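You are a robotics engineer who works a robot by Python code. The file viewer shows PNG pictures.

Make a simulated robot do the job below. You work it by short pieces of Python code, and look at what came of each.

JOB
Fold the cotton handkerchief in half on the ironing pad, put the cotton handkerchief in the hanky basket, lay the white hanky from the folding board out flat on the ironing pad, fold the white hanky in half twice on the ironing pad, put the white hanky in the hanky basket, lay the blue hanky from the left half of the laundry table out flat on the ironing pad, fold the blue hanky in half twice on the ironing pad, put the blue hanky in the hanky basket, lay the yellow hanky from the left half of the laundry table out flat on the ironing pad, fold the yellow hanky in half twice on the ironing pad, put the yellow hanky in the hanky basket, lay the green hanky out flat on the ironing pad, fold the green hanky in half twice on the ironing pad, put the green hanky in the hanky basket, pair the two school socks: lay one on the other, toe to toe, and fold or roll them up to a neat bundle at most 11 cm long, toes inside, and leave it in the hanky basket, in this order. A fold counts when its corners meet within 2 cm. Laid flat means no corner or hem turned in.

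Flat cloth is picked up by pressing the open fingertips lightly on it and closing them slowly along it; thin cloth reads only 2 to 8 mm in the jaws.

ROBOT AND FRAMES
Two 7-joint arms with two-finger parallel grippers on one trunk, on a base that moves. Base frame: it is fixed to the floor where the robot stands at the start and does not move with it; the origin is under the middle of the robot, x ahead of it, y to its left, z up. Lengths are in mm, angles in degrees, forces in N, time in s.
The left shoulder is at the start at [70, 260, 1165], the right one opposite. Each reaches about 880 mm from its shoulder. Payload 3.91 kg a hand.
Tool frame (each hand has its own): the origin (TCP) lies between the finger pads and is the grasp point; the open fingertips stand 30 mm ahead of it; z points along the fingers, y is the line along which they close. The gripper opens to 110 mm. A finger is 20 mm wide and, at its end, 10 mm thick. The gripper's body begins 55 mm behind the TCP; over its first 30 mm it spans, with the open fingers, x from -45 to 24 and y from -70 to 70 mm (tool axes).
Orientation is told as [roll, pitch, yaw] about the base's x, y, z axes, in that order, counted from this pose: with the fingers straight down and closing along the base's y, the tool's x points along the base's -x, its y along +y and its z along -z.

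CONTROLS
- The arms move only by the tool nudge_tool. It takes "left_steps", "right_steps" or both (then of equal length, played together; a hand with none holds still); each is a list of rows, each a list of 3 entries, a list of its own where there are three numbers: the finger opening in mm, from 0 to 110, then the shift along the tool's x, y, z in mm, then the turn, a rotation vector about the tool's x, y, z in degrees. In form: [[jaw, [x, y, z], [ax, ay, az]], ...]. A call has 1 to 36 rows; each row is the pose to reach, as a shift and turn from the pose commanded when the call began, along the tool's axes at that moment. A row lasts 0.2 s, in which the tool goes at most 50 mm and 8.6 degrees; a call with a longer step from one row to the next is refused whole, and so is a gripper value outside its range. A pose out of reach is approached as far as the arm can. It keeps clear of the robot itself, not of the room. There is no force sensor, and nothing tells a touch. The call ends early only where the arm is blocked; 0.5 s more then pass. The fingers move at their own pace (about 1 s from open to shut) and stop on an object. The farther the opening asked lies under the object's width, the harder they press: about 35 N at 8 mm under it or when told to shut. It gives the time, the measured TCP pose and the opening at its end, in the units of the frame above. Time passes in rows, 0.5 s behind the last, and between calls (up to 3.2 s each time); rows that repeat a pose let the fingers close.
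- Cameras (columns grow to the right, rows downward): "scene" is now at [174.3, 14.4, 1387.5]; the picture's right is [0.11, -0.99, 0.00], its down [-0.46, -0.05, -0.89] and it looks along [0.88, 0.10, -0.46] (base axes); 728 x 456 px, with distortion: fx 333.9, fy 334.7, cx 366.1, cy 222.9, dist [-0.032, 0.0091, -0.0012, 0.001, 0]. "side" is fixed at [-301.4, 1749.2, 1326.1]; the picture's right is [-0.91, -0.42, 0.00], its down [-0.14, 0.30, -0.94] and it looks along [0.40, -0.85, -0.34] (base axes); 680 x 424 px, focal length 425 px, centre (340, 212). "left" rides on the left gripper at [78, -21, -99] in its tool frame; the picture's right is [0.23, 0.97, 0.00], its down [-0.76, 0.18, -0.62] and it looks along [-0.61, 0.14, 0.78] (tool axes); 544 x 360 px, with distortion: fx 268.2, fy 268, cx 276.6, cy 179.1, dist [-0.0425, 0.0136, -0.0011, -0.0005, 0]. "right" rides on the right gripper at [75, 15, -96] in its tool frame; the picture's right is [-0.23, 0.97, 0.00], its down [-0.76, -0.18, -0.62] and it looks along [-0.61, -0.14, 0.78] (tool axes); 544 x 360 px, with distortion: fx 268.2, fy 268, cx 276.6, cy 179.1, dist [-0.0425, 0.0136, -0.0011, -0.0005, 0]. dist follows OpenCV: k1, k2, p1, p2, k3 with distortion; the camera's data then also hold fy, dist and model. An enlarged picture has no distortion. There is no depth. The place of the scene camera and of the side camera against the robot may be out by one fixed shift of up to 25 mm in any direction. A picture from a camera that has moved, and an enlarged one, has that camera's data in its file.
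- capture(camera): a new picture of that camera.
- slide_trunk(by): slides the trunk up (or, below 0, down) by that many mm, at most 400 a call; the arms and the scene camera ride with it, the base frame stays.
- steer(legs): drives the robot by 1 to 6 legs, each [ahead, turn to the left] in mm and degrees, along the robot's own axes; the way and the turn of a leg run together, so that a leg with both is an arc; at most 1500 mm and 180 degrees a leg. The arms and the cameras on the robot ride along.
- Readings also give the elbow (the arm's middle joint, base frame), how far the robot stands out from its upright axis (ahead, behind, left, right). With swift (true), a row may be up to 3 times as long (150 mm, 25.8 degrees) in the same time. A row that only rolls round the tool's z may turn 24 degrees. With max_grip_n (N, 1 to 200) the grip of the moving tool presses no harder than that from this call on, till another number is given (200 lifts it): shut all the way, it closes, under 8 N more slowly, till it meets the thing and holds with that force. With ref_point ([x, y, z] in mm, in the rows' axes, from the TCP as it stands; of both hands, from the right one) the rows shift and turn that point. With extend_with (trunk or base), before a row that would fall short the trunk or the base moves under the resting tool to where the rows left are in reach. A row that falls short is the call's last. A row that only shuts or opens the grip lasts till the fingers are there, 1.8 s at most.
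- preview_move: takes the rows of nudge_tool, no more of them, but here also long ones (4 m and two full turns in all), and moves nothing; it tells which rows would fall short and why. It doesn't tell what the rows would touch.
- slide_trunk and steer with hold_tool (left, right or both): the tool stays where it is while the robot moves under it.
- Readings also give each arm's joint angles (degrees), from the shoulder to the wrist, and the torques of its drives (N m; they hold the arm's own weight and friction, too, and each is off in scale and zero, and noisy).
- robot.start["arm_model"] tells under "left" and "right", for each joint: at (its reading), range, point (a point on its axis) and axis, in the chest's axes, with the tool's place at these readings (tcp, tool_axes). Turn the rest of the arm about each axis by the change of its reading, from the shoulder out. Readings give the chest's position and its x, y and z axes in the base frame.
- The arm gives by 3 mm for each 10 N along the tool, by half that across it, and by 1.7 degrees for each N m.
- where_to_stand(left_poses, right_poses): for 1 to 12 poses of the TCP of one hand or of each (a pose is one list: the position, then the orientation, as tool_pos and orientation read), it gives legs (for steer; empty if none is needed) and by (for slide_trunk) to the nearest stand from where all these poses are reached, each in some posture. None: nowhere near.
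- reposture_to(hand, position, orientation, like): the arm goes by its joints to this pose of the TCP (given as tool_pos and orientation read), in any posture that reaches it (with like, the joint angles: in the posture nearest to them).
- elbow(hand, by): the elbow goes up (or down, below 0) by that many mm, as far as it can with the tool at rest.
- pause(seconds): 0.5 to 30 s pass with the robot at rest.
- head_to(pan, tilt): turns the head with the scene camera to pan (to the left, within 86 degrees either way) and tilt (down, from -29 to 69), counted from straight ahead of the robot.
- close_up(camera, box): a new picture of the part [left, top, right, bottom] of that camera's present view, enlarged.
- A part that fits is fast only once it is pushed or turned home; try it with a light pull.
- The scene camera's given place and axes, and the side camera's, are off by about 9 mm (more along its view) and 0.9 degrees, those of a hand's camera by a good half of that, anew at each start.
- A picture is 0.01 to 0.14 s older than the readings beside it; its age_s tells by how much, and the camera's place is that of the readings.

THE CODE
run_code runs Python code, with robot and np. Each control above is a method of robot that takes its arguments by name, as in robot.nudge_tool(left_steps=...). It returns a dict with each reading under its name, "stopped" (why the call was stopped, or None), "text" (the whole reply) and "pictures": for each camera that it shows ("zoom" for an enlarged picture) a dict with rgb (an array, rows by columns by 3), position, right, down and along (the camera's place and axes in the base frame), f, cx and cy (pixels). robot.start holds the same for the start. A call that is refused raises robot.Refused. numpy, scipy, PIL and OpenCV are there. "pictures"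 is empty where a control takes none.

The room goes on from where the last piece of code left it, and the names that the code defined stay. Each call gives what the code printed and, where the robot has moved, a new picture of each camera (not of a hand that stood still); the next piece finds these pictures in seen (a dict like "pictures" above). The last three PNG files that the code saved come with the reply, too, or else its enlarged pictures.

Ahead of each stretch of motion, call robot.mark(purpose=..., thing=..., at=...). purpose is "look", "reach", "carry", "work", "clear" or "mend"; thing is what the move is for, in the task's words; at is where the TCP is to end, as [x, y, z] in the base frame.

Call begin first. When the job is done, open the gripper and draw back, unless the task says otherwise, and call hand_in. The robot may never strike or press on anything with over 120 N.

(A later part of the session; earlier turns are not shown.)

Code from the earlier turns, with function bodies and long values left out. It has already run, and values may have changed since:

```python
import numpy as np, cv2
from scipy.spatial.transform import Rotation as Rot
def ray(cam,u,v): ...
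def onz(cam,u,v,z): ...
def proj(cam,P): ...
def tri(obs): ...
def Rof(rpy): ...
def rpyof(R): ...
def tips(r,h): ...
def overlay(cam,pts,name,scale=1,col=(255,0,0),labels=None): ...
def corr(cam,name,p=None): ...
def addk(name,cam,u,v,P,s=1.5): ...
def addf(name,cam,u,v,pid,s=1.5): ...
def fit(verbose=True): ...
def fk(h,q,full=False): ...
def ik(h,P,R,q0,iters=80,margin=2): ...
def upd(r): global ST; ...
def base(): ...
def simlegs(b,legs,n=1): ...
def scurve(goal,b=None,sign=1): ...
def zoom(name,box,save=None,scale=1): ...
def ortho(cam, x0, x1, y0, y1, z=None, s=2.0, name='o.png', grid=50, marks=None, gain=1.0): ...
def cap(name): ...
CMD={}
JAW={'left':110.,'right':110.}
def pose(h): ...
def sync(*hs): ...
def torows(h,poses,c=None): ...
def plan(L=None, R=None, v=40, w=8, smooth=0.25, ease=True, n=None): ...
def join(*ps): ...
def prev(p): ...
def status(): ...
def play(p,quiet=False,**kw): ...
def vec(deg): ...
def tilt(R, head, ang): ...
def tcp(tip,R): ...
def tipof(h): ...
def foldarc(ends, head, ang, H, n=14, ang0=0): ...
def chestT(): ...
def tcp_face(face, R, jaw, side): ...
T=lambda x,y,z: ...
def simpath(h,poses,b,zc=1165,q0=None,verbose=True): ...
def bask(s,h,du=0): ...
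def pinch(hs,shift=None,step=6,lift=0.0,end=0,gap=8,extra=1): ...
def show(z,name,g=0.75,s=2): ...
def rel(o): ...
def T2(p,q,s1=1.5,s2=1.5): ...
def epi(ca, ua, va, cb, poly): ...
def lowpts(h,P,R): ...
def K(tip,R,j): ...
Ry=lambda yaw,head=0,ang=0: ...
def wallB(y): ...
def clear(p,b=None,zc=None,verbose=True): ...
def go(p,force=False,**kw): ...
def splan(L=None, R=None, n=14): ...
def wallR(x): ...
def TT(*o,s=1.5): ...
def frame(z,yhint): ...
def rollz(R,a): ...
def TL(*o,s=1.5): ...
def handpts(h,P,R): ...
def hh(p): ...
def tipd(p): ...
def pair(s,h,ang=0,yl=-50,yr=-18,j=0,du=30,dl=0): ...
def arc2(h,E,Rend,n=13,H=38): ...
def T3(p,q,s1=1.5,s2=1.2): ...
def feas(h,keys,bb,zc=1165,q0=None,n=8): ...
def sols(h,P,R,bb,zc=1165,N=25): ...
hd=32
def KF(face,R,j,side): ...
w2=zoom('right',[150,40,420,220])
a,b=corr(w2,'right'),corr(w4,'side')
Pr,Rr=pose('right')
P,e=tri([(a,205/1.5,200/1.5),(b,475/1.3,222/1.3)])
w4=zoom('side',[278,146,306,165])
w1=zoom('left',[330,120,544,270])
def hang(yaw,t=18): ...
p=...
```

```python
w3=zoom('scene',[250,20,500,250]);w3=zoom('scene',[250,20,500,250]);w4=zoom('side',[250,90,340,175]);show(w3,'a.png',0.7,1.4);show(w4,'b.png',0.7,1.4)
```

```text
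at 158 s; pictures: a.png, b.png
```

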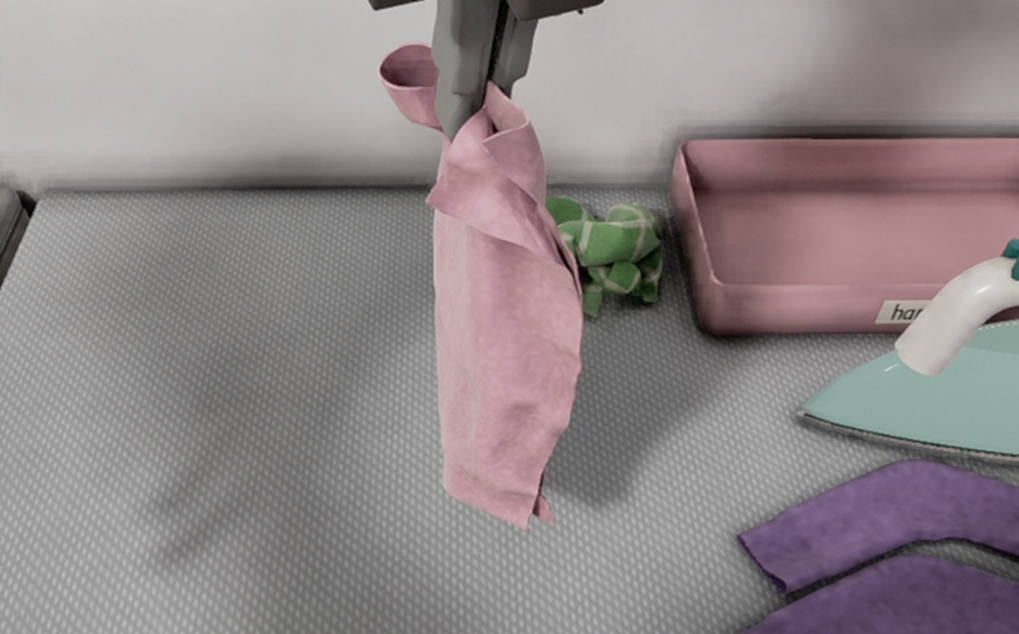

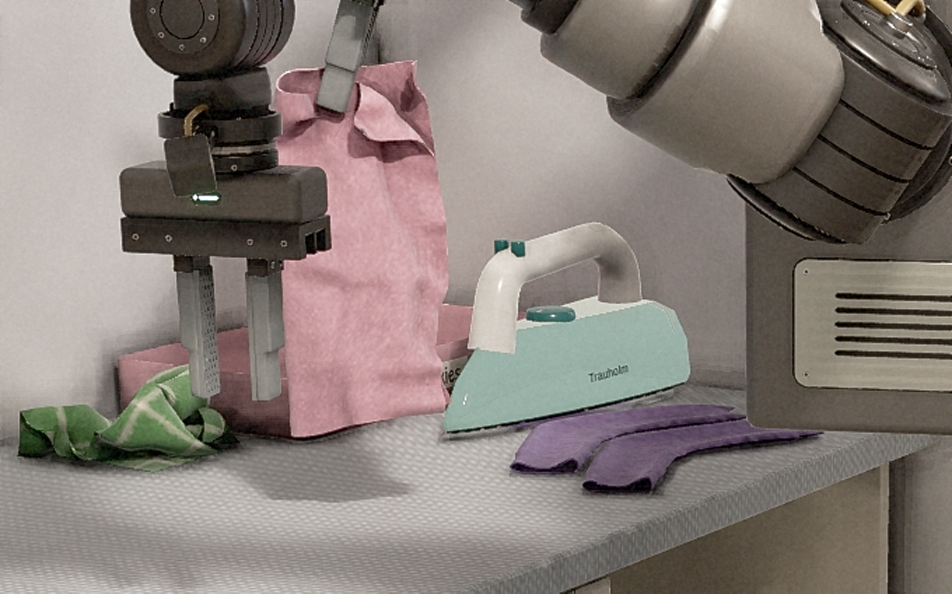

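```python
a,b=corr(w3,'scene'),corr(w4,'side');T0=tipof('right');print(T0)
print('crease',TT((a,(443,485)),(b,(293,437)),s=1.4),'open',TT((a,(527,529)),(b,(445,412)),s=1.4))
print('flop',TT((a,(427,201)),(b,(372,140)),s=1.4),'top corner',TT((a,(485,140)),(b,(416,60)),s=1.4),'crease top',TT((a,(380,68)),(b,(276,82)),s=1.4))
S=cap('scene')
for q in((435,72),(577,70),(443,125)): print(onz(S,*q,893).round())
```

```text
[ 844.8058825    33.28590058 1123.86830451]
crease (array([861.8,  56. , 893.6]), array([  17.,   23., -230.]), 232, [15.2, 15.2]) open (array([783.7,   6.9, 918.5]), array([ -61.,  -26., -205.]), 216, [1.5, 1.5])
flop (array([ 805.1,   52.6, 1110.4]), array([-40.,  19., -13.]), 46, [4.3, 4.3]) top corner (array([ 776.1,   34.2, 1157.5]), array([-69.,   1.,  34.]), 77, [0.9, 0.9]) crease top (array([ 863.7,   68.4, 1141.6]), array([19., 35., 18.]), 44, [2.4, 2.4])
[1202. -179.  893.]
[1182. -528.  893.]
[1009. -151.  893.]
at 158 s; pictures: none, as the robot has not moved
```

```python
Rh=hang(-189,23)
p=splan(R=[K([930,-120,1150],hang(-178,20),0),K(bask(40,305,16),Rh,0)],n=14)
sv=dict(CMD);CMD['right']=p['right'][-1][:2]
p2=splan(R=[K(bask(42,246,18),Rh,0)],n=5);CMD.update(sv)
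r=go(join(p,p2))
w3=zoom('scene',[400,0,600,150]);w4=zoom('side',[235,95,335,165])
```

```text
right {'wall': 126, 'back': 41, 'shelf': 40, 'top': 306, 'err': 0} end q [ 127.   34. -132.   67.  -70.   17.  -36.] elbow [ 795. -298. 1348.]
19 rows; every row is in reach
Traceback (most recent call last):
  File "code102", line 6, in <module>
    r=go(join(p,p2))
  File "code51", line 23, in go
    if (ok or force) and 'every row' in r['text']: return play(p,**kw)
                                                          ~~~~^^^^^^^^
  File "code16", line 66, in play
    r=upd(robot.nudge_tool(**{h+'_steps':torows(h,p[h][a:a+cs]) for h in p},**kw))
          ~~~~~~~~~~~~~~~~^^^^^^^^^^^^^^^^^^^^^^^^^^^^^^^^^^^^^^^^^^^^^^^^^^^^^^^
Refused: row 8 steps farther than a row can; nothing moved
at 158 s; pictures: scene, side
```

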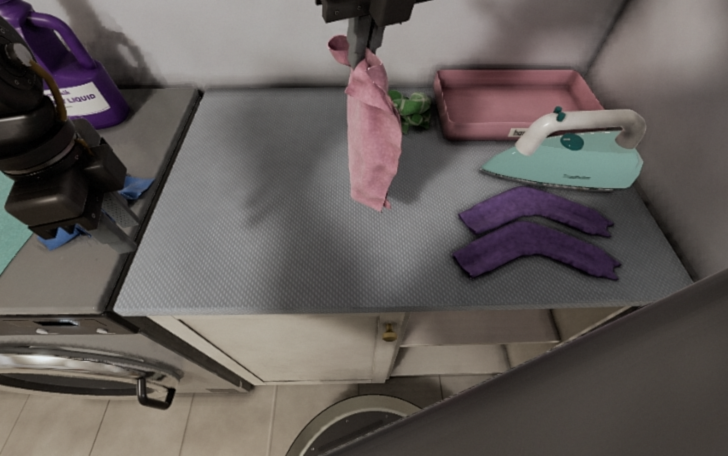

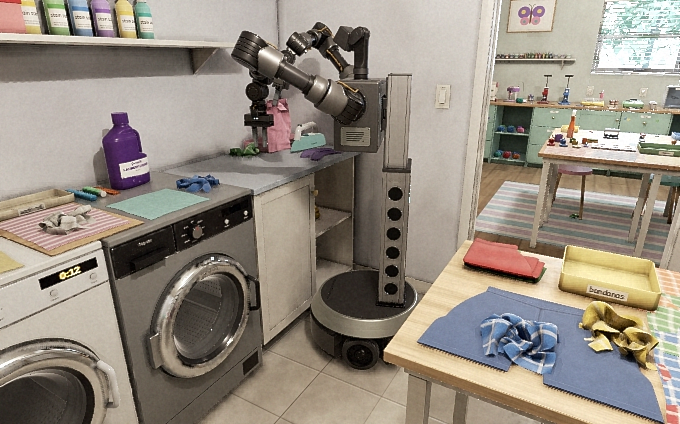

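```python
_splan=splan
def splan(L=None,R=None,n=14):
    while True:
        out=_splan(L,R,n);ok=True
        for h in out:
            seq=[CMD[h]]+[q[:2] for q in out[h]]
            for (P,A),(Q,B) in zip(seq,seq[1:]):
                if np.linalg.norm(P-Q)>48 or np.degrees(Rot.from_matrix(A.T@B).magnitude())>8.4: ok=False
        if ok: return out
        n+=1
def chain(*specs):
    # specs: callables that build a plan from the present CMD/JAW; joined in order
    sv=dict(CMD),dict(JAW);ps=[]
    for f in specs:
        p=f();n=len(next(iter(p.values())))
        for h in p: CMD[h]=p[h][-1][:2];JAW[h]=p[h][-1][2]
        ps.append((p,n,dict(CMD),dict(JAW)))
    CMD.update(sv[0]);JAW.update(sv[1]);hs={h for p,*_ in ps for h in p}
    return {h:sum([p[h] if h in p else [(C_[h][0],C_[h][1],J_[h])]*n for p,n,C_,J_ in ps],[]) for h in hs}
p=chain(lambda:splan(R=[K([930,-120,1150],hang(-178,20),0),K(bask(40,305,16),Rh,0)],n=17),lambda:splan(R=[K(bask(42,246,18),Rh,0)],n=5))
r=go(p)
w3=zoom('scene',[400,0,600,150]);w4=zoom('side',[235,95,335,165])
```

```text
right {'wall': 127, 'back': 41, 'shelf': 40, 'top': 306, 'err': 0} end q [ 127.   34. -132.   67.  -70.   17.  -36.] elbow [ 795. -298. 1348.]
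22 rows; every row is in reach
left [ 723.8  330.3 1020.6] [0.2, 0.1, -79.8] gap 27.7 err [-1.3 -0.4  0.6] 0.0 q [124, 25, -113, 124, -67, 22, 92] tq [20.2, -0.77, 6.53, -2.03] elb [601.0, 527.0, 1356.0]
right [1114.5 -216.9 1117. ] [0.1, 23.1, 171.3] gap 2.6 err [-1.4 -0.4  0.4] 0.3 q [128, 34, -132, 67, -69, 17, -36] tq [22.65, -7.4, 5.16, -4.95] elb [792.0, -299.0, 1350.0]
t 163.2 chest [346.2, 49.7, 1166.2]
at 164 s; pictures: scene, right, side, 304_zoom.png, 305_zoom.png
```

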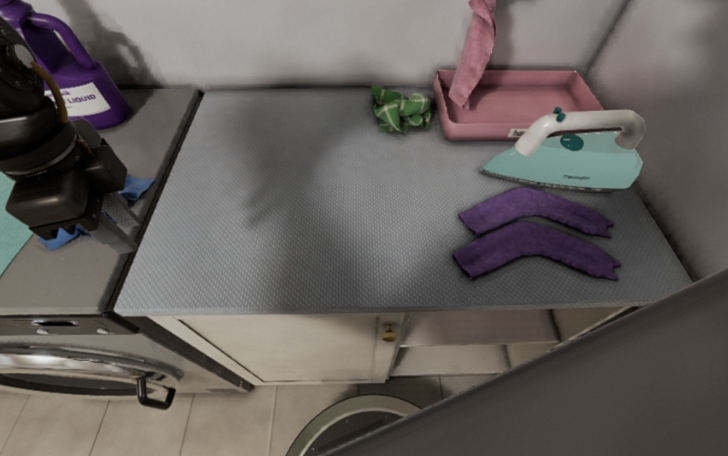

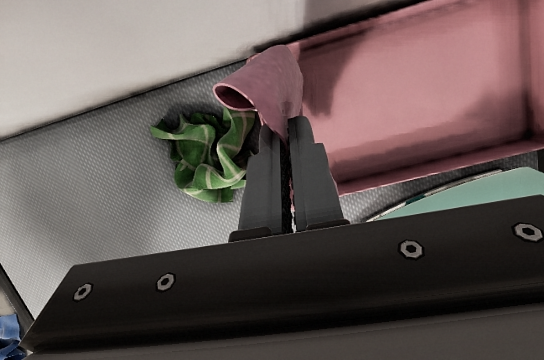

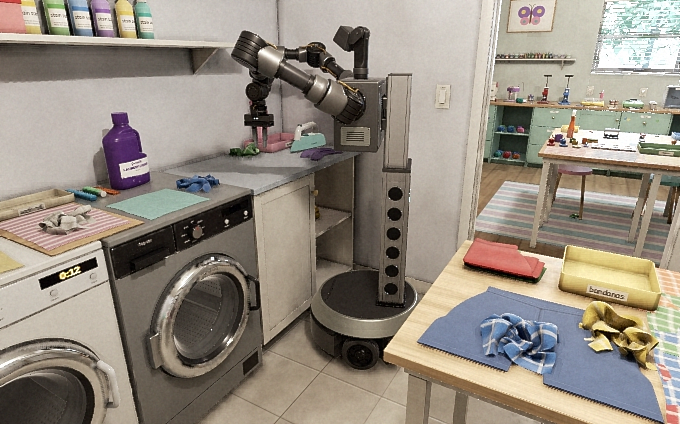

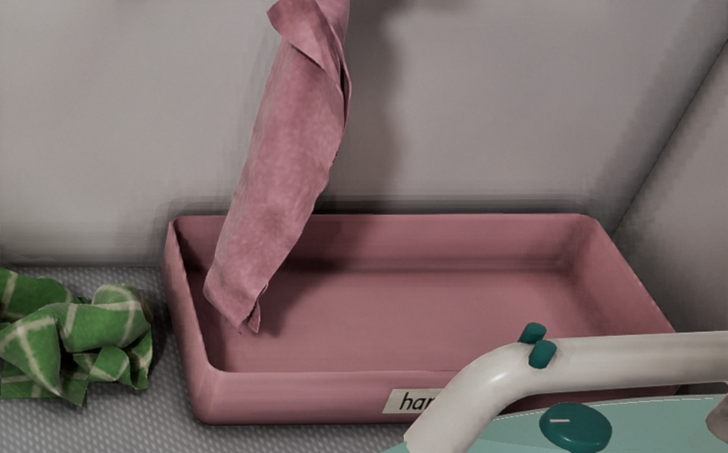

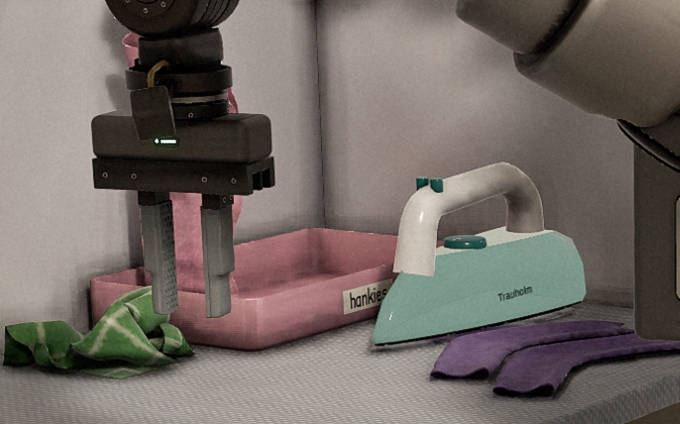

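```python
Rh2=hang(-187,22)
p=plan(R=[K(bask(62,215,18),Rh,0),K(bask(105,180,18),Rh,0),K(bask(175,110,18),Rh2,0)],v=16)
r=go(p)
w3=zoom('scene',[420,10,600,140]);show(w3,'a.png',0.75,1.3)
```

```text
right {'wall': 75, 'back': 38, 'shelf': 57, 'top': 171, 'err': 0} end q [ 119.   51. -137.   71.  -56.   10.  -46.] elbow [ 779. -393. 1272.]
14 rows; every row is in reach
left [ 723.9  330.3 1020.7] [0.2, 0.1, -79.8] gap 27.7 err [-1.2 -0.4  0.7] 0.0 q [124, 25, -113, 124, -67, 22, 92] tq [19.81, -0.09, 7.12, -2.44] elb [601.0, 527.0, 1356.0]
right [1104.2 -349.4  981.1] [0.2, 22.0, 172.7] gap 2.6 err [-1.2  0.1  0.3] 0.4 q [114, 53, -125, 69, -63, 5, -51] tq [20.48, -7.88, 6.26, -2.91] elb [780.0, -401.0, 1252.0]
t 167.0 chest [346.3, 49.7, 1166.0]
at 167 s; pictures: scene, right, side, a.png
```

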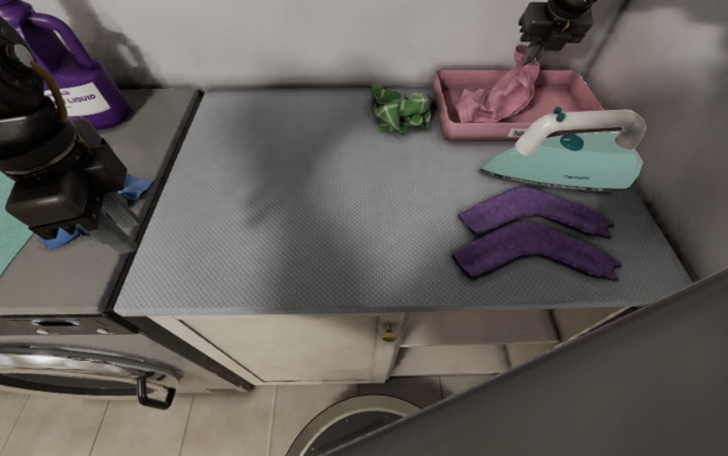

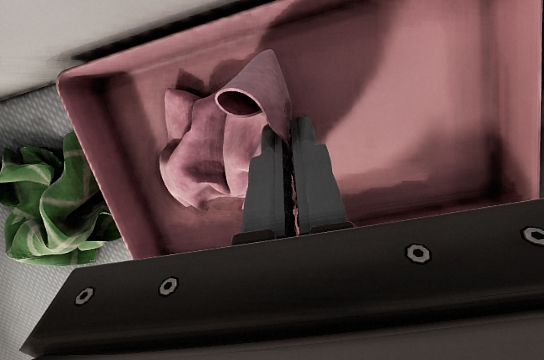

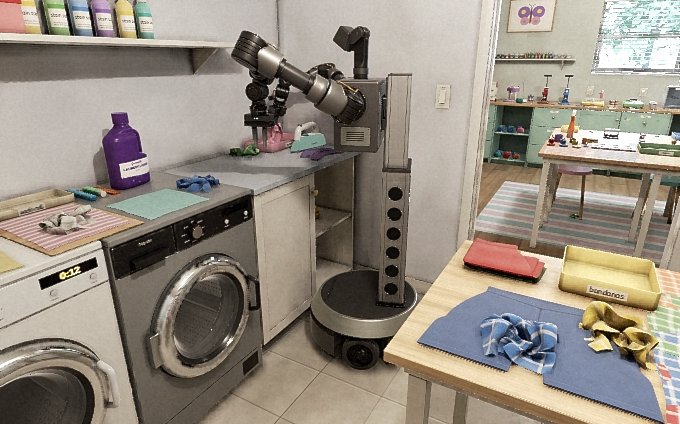

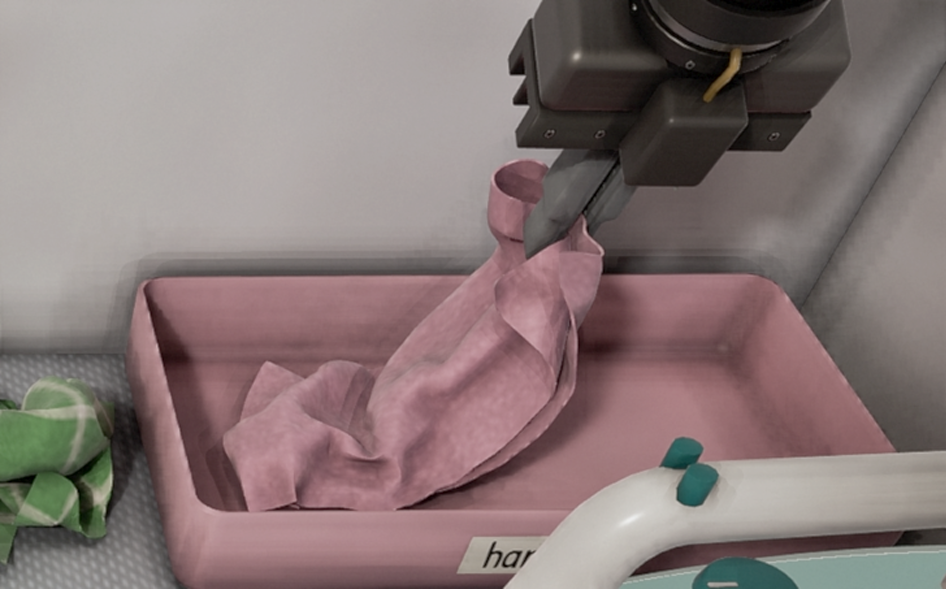

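```python
w3=zoom('scene',[440,75,520,128]);show(w3,'a.png',0.7,1.4)
w2=zoom('right',[130,70,330,225]);show(w2,'b.png',0.7,1.8)
```

```text
at 167 s; pictures: a.png, b.png
```

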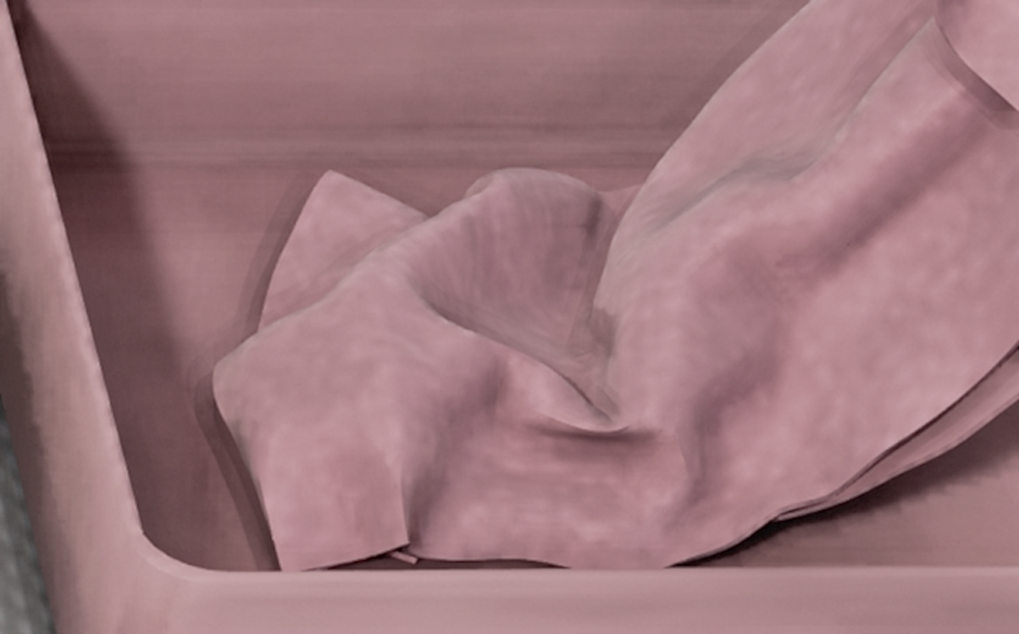

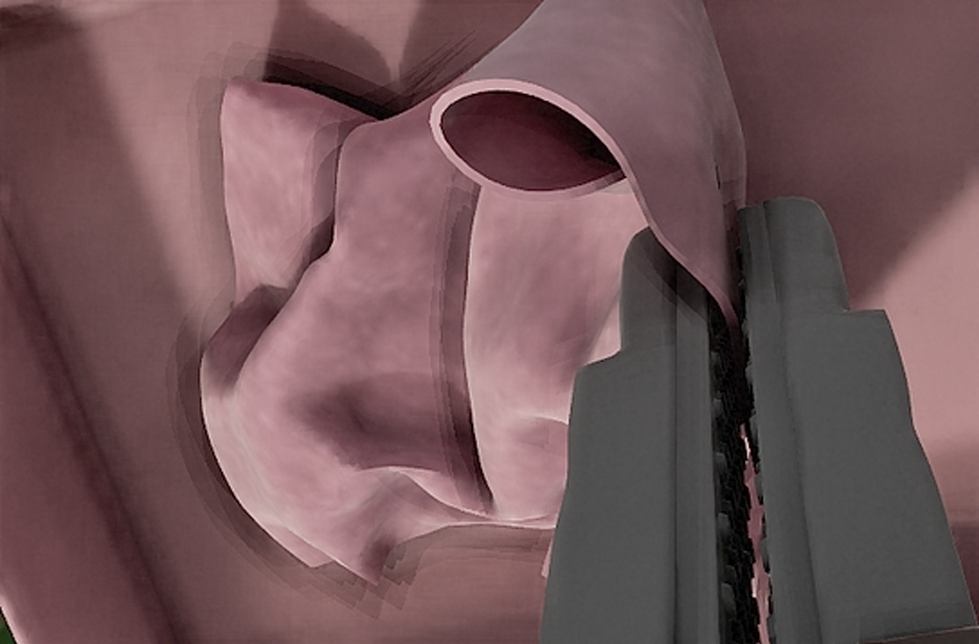

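```python
Rh3=tilt(hang(-186,20),-94.7,10)
p=plan(R=[K(bask(250,85,18),Rh3,0),K(bask(296,40,18),Rh3,0),K(bask(300,14,18),Rh3,0)],v=18)
r=go(p)
w3=zoom('scene',[430,40,610,150]);show(w3,'a.png',0.75,1.5)
w2=zoom('right',[0,20,420,290]);show(w2,'b.png',0.7,1.8)
```

```text
right {'wall': 31, 'back': 32, 'shelf': 239, 'top': 64, 'err': 0} end q [ 103.   55. -132.   55.  -53.    6.  -65.] elbow [ 783. -411. 1199.]
11 rows; every row is in reach
Traceback (most recent call last):
  File "code106", line 4, in <module>
    r=go(p)
  File "code51", line 24, in go
    raise RuntimeError('not played')
RuntimeError: not played
at 167 s; pictures: scene, side
```

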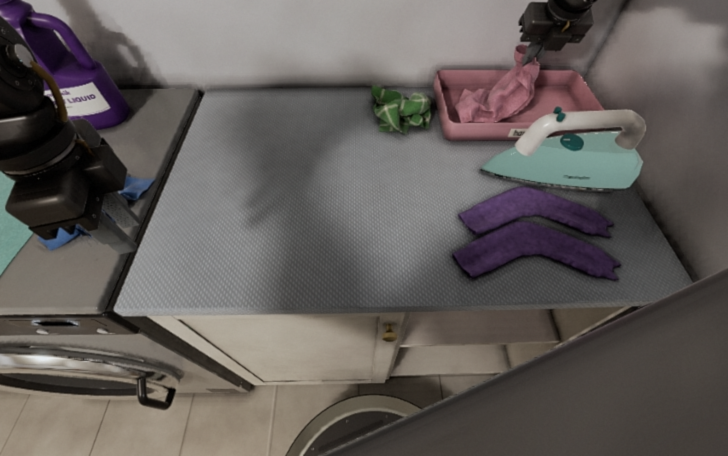

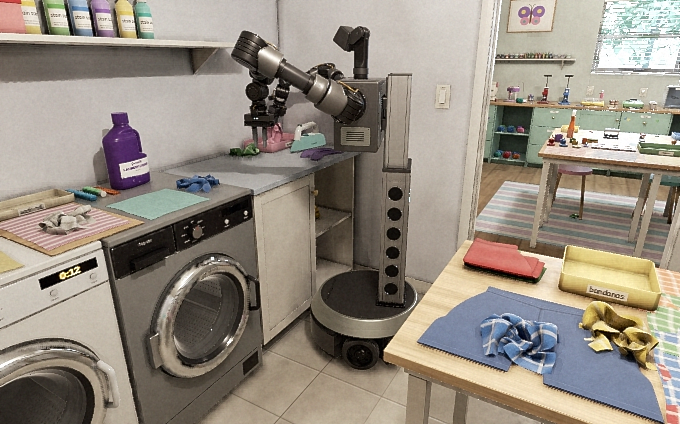

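```python
z1=corr(zoom('scene',[540,0,728,200]),'scene');z2=corr(zoom('side',[240,40,340,150]),'side')
```

```text
at 167 s; pictures: 315_zoom.png, 316_zoom.png
```

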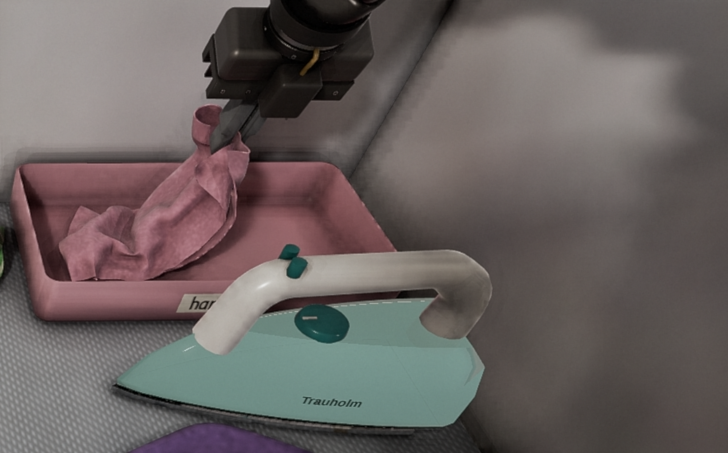

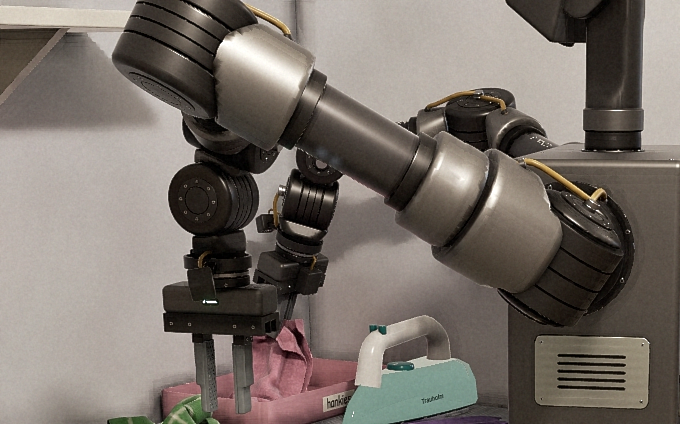

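```python
Pc,e=epi(z1,400,100,z2,[(305,20),(311,350)]);print('corner',Pc,e,'assumed',wallR(Pc[0]),wallB(Pc[1]))
if Pc[1]<=wallR(Pc[0])+5:
    r=play(p)
    w3=zoom('scene',[430,40,610,150]);show(w3,'a.png',0.75,1.5)
    w2=zoom('right',[0,20,420,290]);show(w2,'b.png',0.7,1.8)
```

```text
corner [1192.3 -571.1  951.7] 0.3 assumed -573.4366 1193.1698
left [ 723.8  330.1 1020.8] [0.2, 0.1, -79.8] gap 27.7 err [-1.3 -0.6  0.8] 0.0 q [124, 25, -113, 124, -67, 22, 92] tq [19.66, -1.74, 6.79, -2.34] elb [601.0, 527.0, 1356.0]
right [1095.6 -469.7  884.8] [10.6, 20.2, 177.6] gap 2.6 err [-1.  -0.2  0.1] 0.3 q [100, 57, -123, 54, -56, 2, -69] tq [18.79, -4.44, 5.03, -3.18] elb [779.0, -417.0, 1188.0]
t 169.7 chest [346.2, 49.6, 1165.6]
at 170 s; pictures: scene, right, side, a.png, b.png
```

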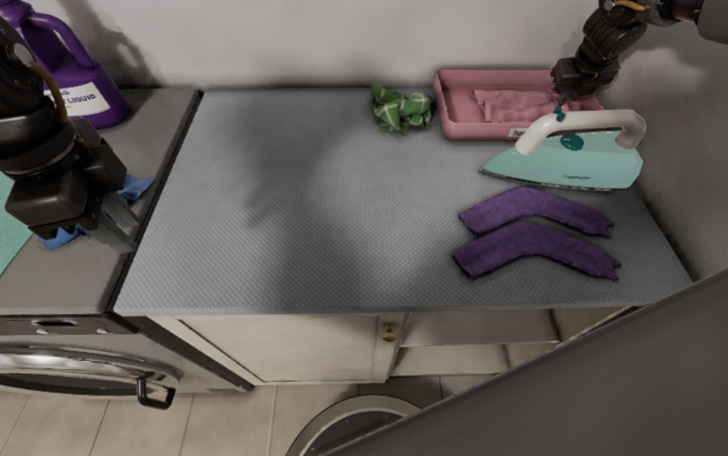

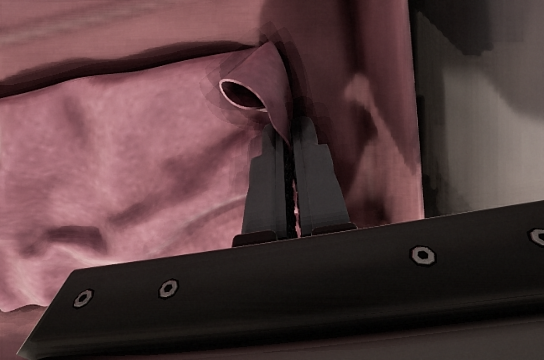

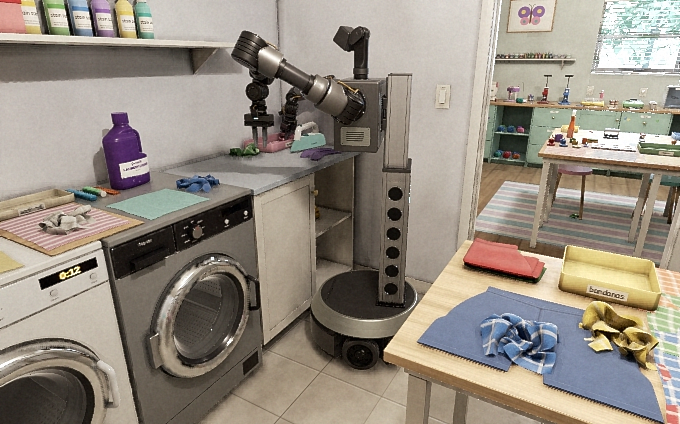

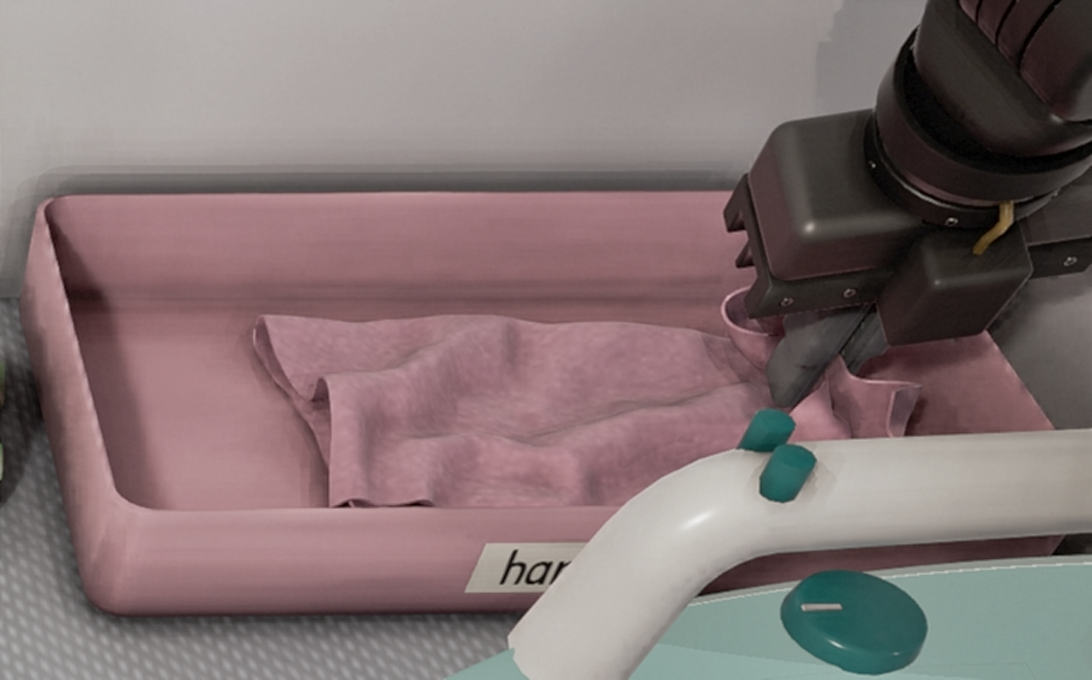

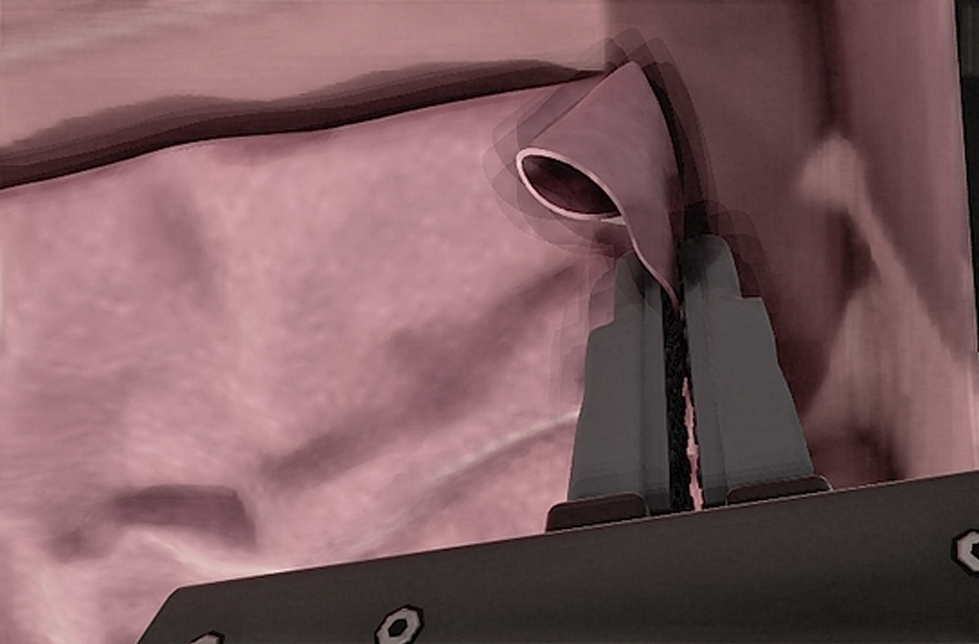

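```python
robot.mark(purpose='clear',thing='cotton handkerchief',at=[1080,-420,990])
p1={'right':[K(bask(305,13,18),Rh3,12),K(bask(310,16,18),Rh3,20),K(bask(312,30,16),Rh3,20),K(bask(310,55,12),Rh3,20)]}
p=chain(lambda:p1,lambda:plan(R=[K(bask(262,120,0),hang(-186,18),20)],v=30))
clear(p);r=prev(p);r=play(p)
w3=zoom('scene',[450,50,610,150]);show(w3,'a.png',0.75,1.5)
w2=zoom('right',[60,20,480,290]);show(w2,'b.png',0.7,1.8)
```

```text
right {'wall': 19, 'back': 33, 'shelf': 302, 'top': 63, 'err': 0} end q [ 114.   58. -120.   57.  -71.   10.  -69.] elbow [ 763. -426. 1241.]
8 rows; every row is in reach
left [ 723.7  329.8 1020.9] [0.2, 0.1, -79.8] gap 27.7 err [-1.4 -0.9  0.9] 0.0 q [124, 25, -113, 124, -67, 22, 92] tq [20.64, -0.8, 6.5, -1.27] elb [601.0, 527.0, 1356.0]
right [1080.8 -436.2  992.3] [-0.2, 18.3, 174.1] gap 19.6 err [-1.5 -1.1  0.8] 0.4 q [113, 59, -118, 57, -72, 9, -70] tq [17.88, -9.18, 5.66, -2.72] elb [761.0, -429.0, 1239.0]
t 171.9 chest [346.1, 49.3, 1165.6]
at 172 s; pictures: scene, right, side, a.png, b.png
```

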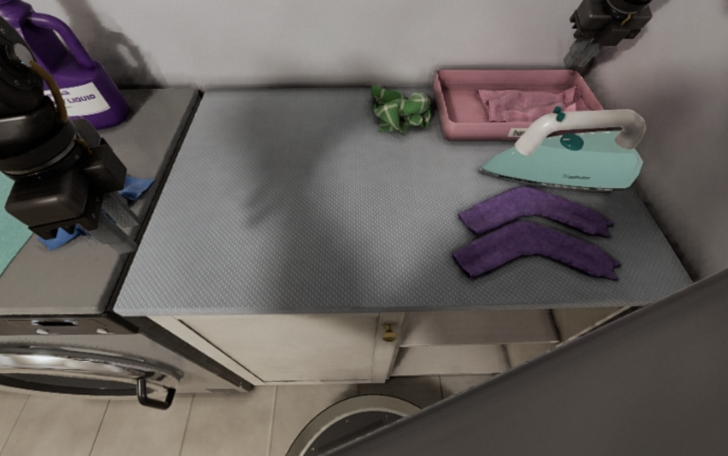

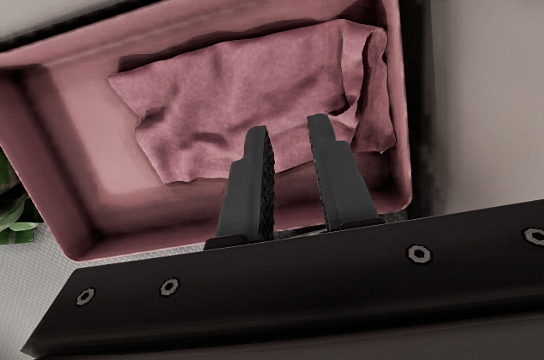

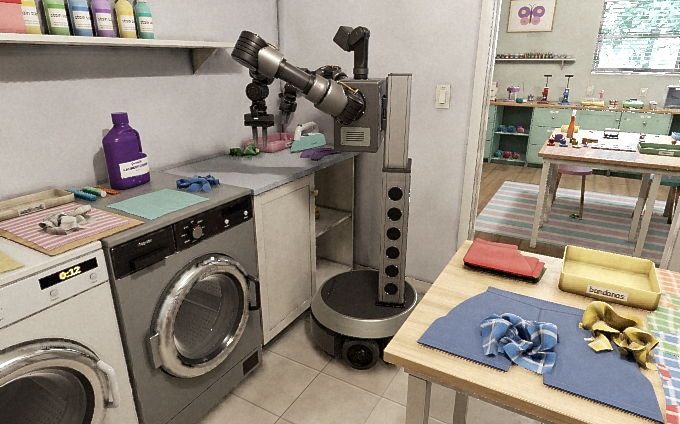

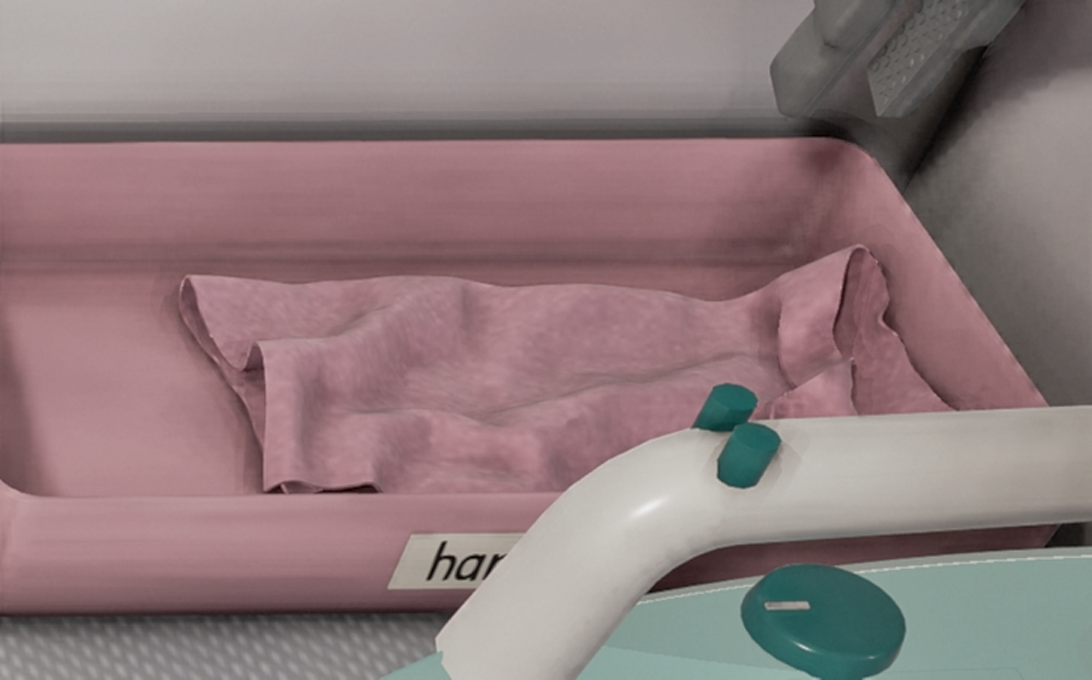

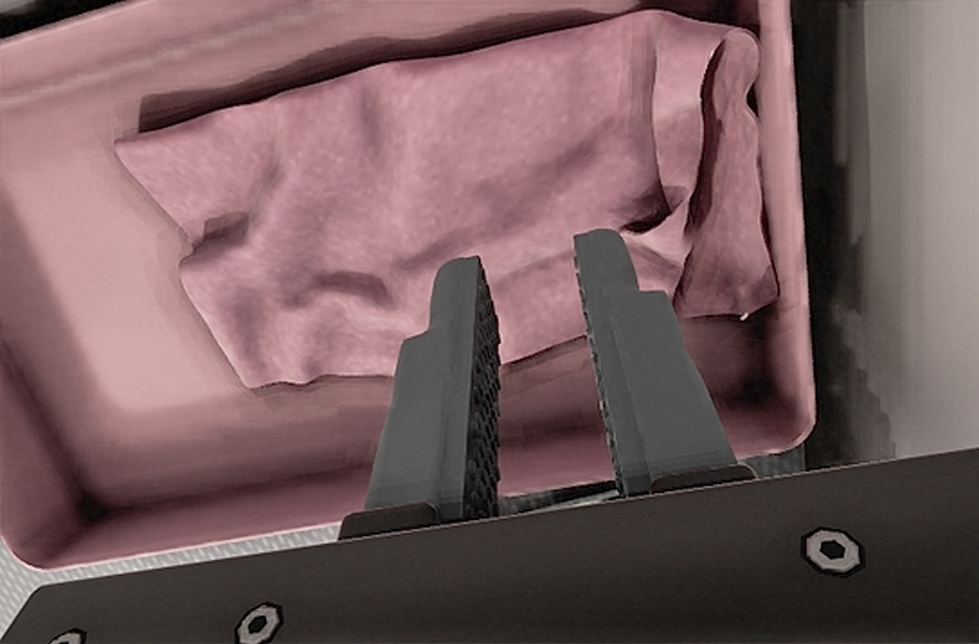

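```python
w3=zoom('scene',[540,78,600,120]);show(w3,'a.png',0.7,1.4)
w2=zoom('right',[270,10,430,170]);show(w2,'b.png',0.65,2.2)
```

```text
at 172 s; pictures: a.png, b.png
```

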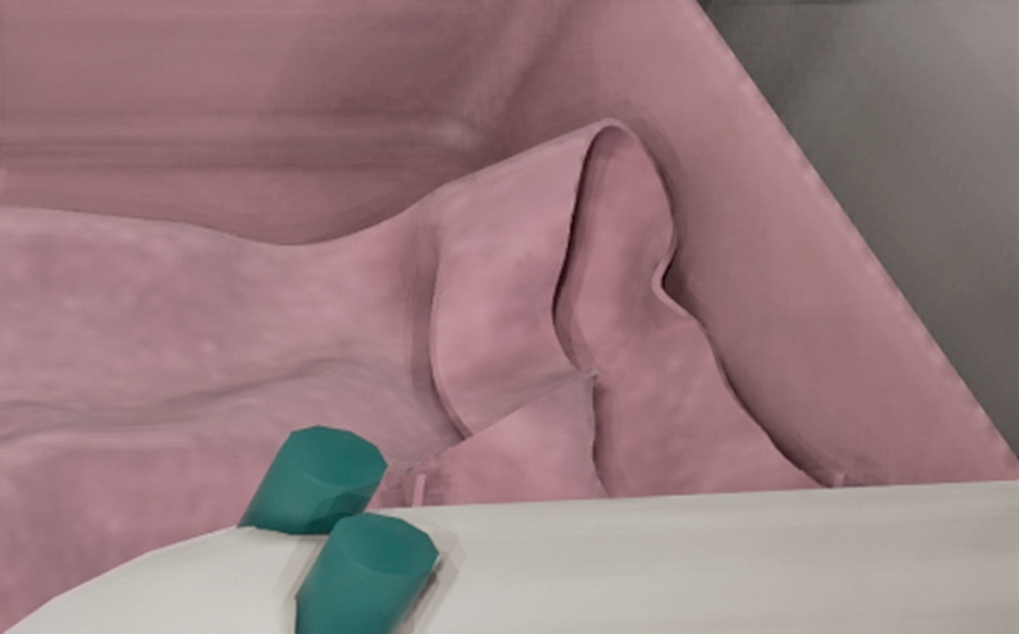

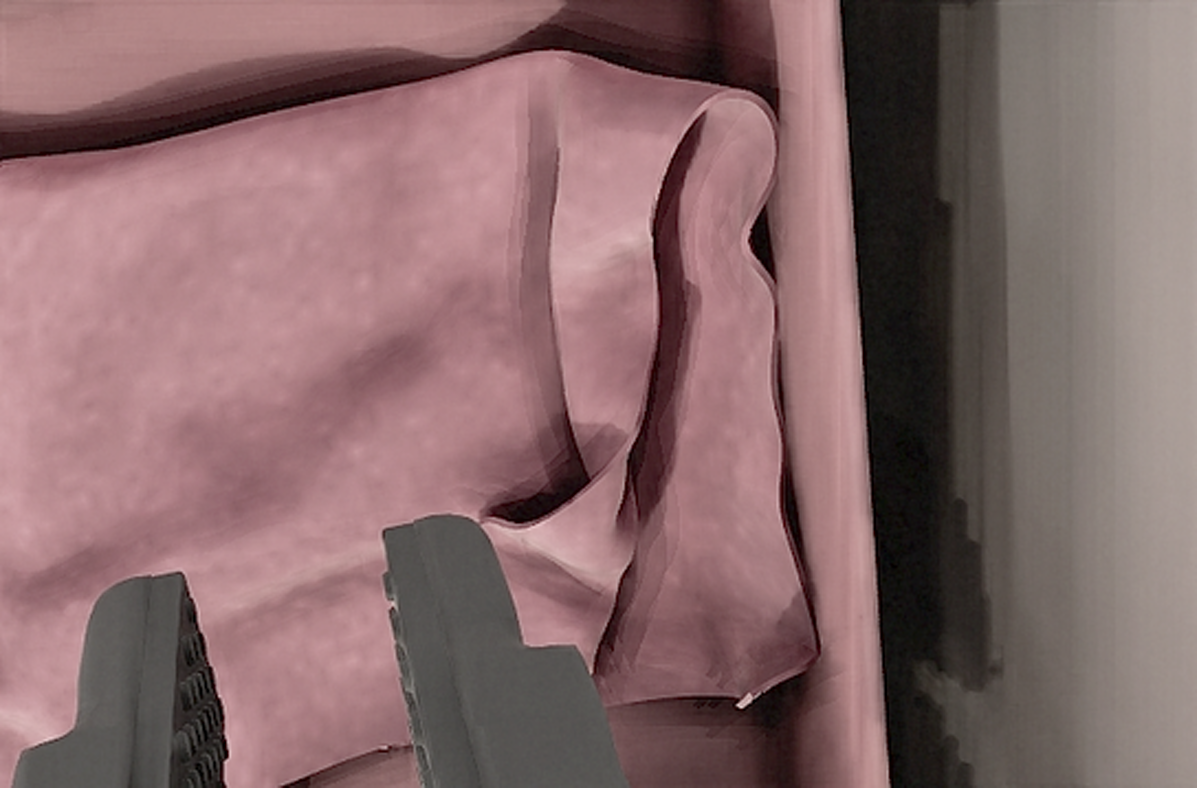

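```python
a,b=corr(w3,'scene'),corr(w2,'right')
def T3(p,q,s1=1.4,s2=2.2): return tri([(a,p[0]/s1,p[1]/s1),(b,q[0]/s2,q[1]/s2)])
print('hinge far',T3((595,375),(632,445)),'tip',T3((395,465),(480,518)),T3((420,478),(480,518)),'lower corner',T3((840,480),(818,652)),T3((840,480),(742,705)),'crease',T3((612,120),(735,88)))
for q in((595,680),(610,590),(520,535),(700,697),(380,748)):print(q,[onz(b,q[0]/2.2,q[1]/2.2,z).round() for z in(848,860)])
print('rim',onz(b,870/2.2,500/2.2,893))
```

```text
hinge far (array([1086.7, -491.7,  869.8]), [1.5, 1.5]) tip (array([1081.8, -464.1,  858.5]), [2.8, 2.8]) (array([1080.5, -465.8,  857.4]), [0.8, 0.8]) lower corner (array([1047. , -509.6,  878.7]), [4.6, 4.6]) (array([1040.9, -498.3,  883.6]), [0.6, 0.6]) crease (array([1133.8, -512.7,  882. ]), [2.8, 2.8])
(595, 680) [array([1041., -481.,  848.]), array([1045., -479.,  860.])]
(610, 590) [array([1058., -487.,  848.]), array([1061., -486.,  860.])]
(520, 535) [array([1073., -474.,  848.]), array([1075., -472.,  860.])]
(700, 697) [array([1032., -500.,  848.]), array([1036., -497.,  860.])]
(380, 748) [array([1040., -437.,  848.]), array([1044., -437.,  860.])]
rim [1070.16389521 -520.76900658  893.        ]
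at 172 s; pictures: none, as the robot has not moved
```

```python
robot.mark(purpose='mend',thing='smooth the cotton handkerchief in the basket',at=[1100,-300,876])
Rb2=hang(-184.7,12)
p=chain(lambda:plan(R=[K(bask(180,60,2),Rb2,96),K(bask(175,18,2),Rb2,96)],v=30),lambda:{'right':[K(bask(175,h,2),Rb2,96) for h in(11,6,4.5)]})
r=go(p)
```

```text
right {'wall': 46, 'back': 27, 'shelf': 262, 'top': 77, 'err': 0} end q [  97.   49. -117.   55.  -64.   10.  -61.] elbow [ 809. -374. 1186.]
10 rows; every row is in reach
left [ 723.9  330.1 1020.8] [0.2, 0.1, -79.8] gap 27.7 err [-1.2 -0.6  0.8] 0.0 q [124, 25, -113, 124, -67, 22, 92] tq [20.42, -0.97, 6.54, -2.72] elb [601.0, 527.0, 1356.0]
right [1093.6 -349.4  877.9] [-0.2, 12.0, 175.2] gap 96.2 err [-0.8 -0.3  1.1] 0.2 q [98, 49, -118, 56, -64, 11, -60] tq [20.65, -2.31, 5.18, -2.42] elb [808.0, -375.0, 1188.0]
t 174.1 chest [346.2, 49.5, 1165.3]
at 174 s; pictures: scene, right, side
```

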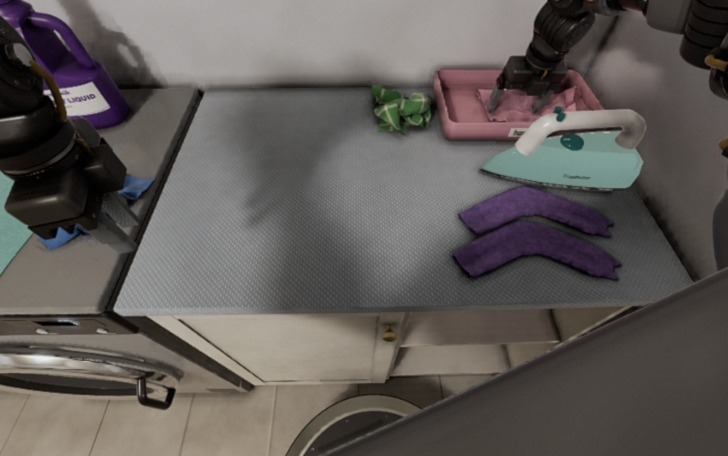

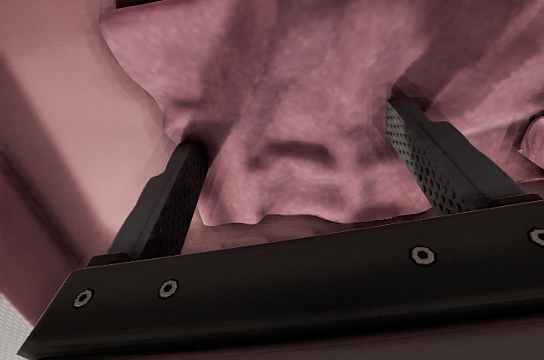

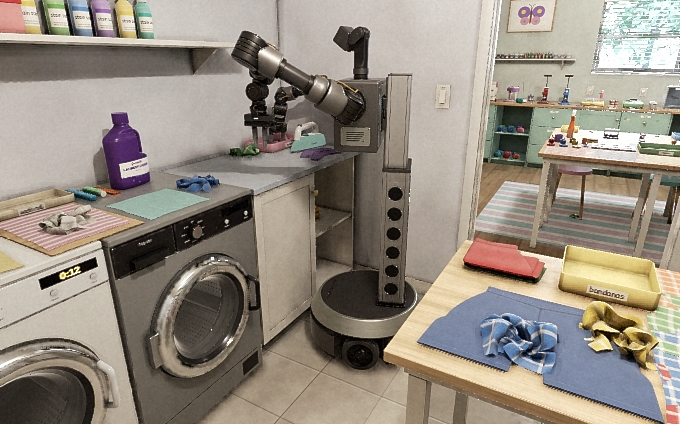

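```python
p=chain(lambda:{'right':[K(bask(s,3.8,2),Rb2,96) for s in(174,168,158,147,136,128,126)]},lambda:plan(R=[K(bask(128,30,2),Rb2,96),K(bask(215,85,-10),Rb2,30)],v=30))
r=go(p)
w3=zoom('scene',[430,50,610,150]);show(w3,'a.png',0.75,1.5)
w2=zoom('right',[230,20,480,220]);show(w2,'b.png',0.65,2)
```

```text
right {'wall': 70, 'back': 27, 'shelf': 242, 'top': 77, 'err': 0} end q [ 109.   53. -120.   57.  -72.   13.  -66.] elbow [ 787. -399. 1230.]
13 rows; every row is in reach
left [ 724.1  330.4 1020.6] [0.2, 0.1, -79.8] gap 27.7 err [-1.  -0.3  0.6] 0.0 q [124, 25, -113, 124, -67, 22, 92] tq [19.63, -1.29, 6.5, -1.73] elb [601.0, 527.0, 1356.0]
right [1078.5 -388.2  957.6] [-0.3, 11.9, 175.3] gap 40.4 err [-0.7 -0.3  0.3] 0.3 q [108, 53, -118, 56, -73, 12, -66] tq [19.52, -5.52, 5.78, -2.77] elb [786.0, -400.0, 1228.0]
t 177.4 chest [346.5, 49.9, 1165.2]
at 178 s; pictures: scene, right, side, a.png, b.png
```

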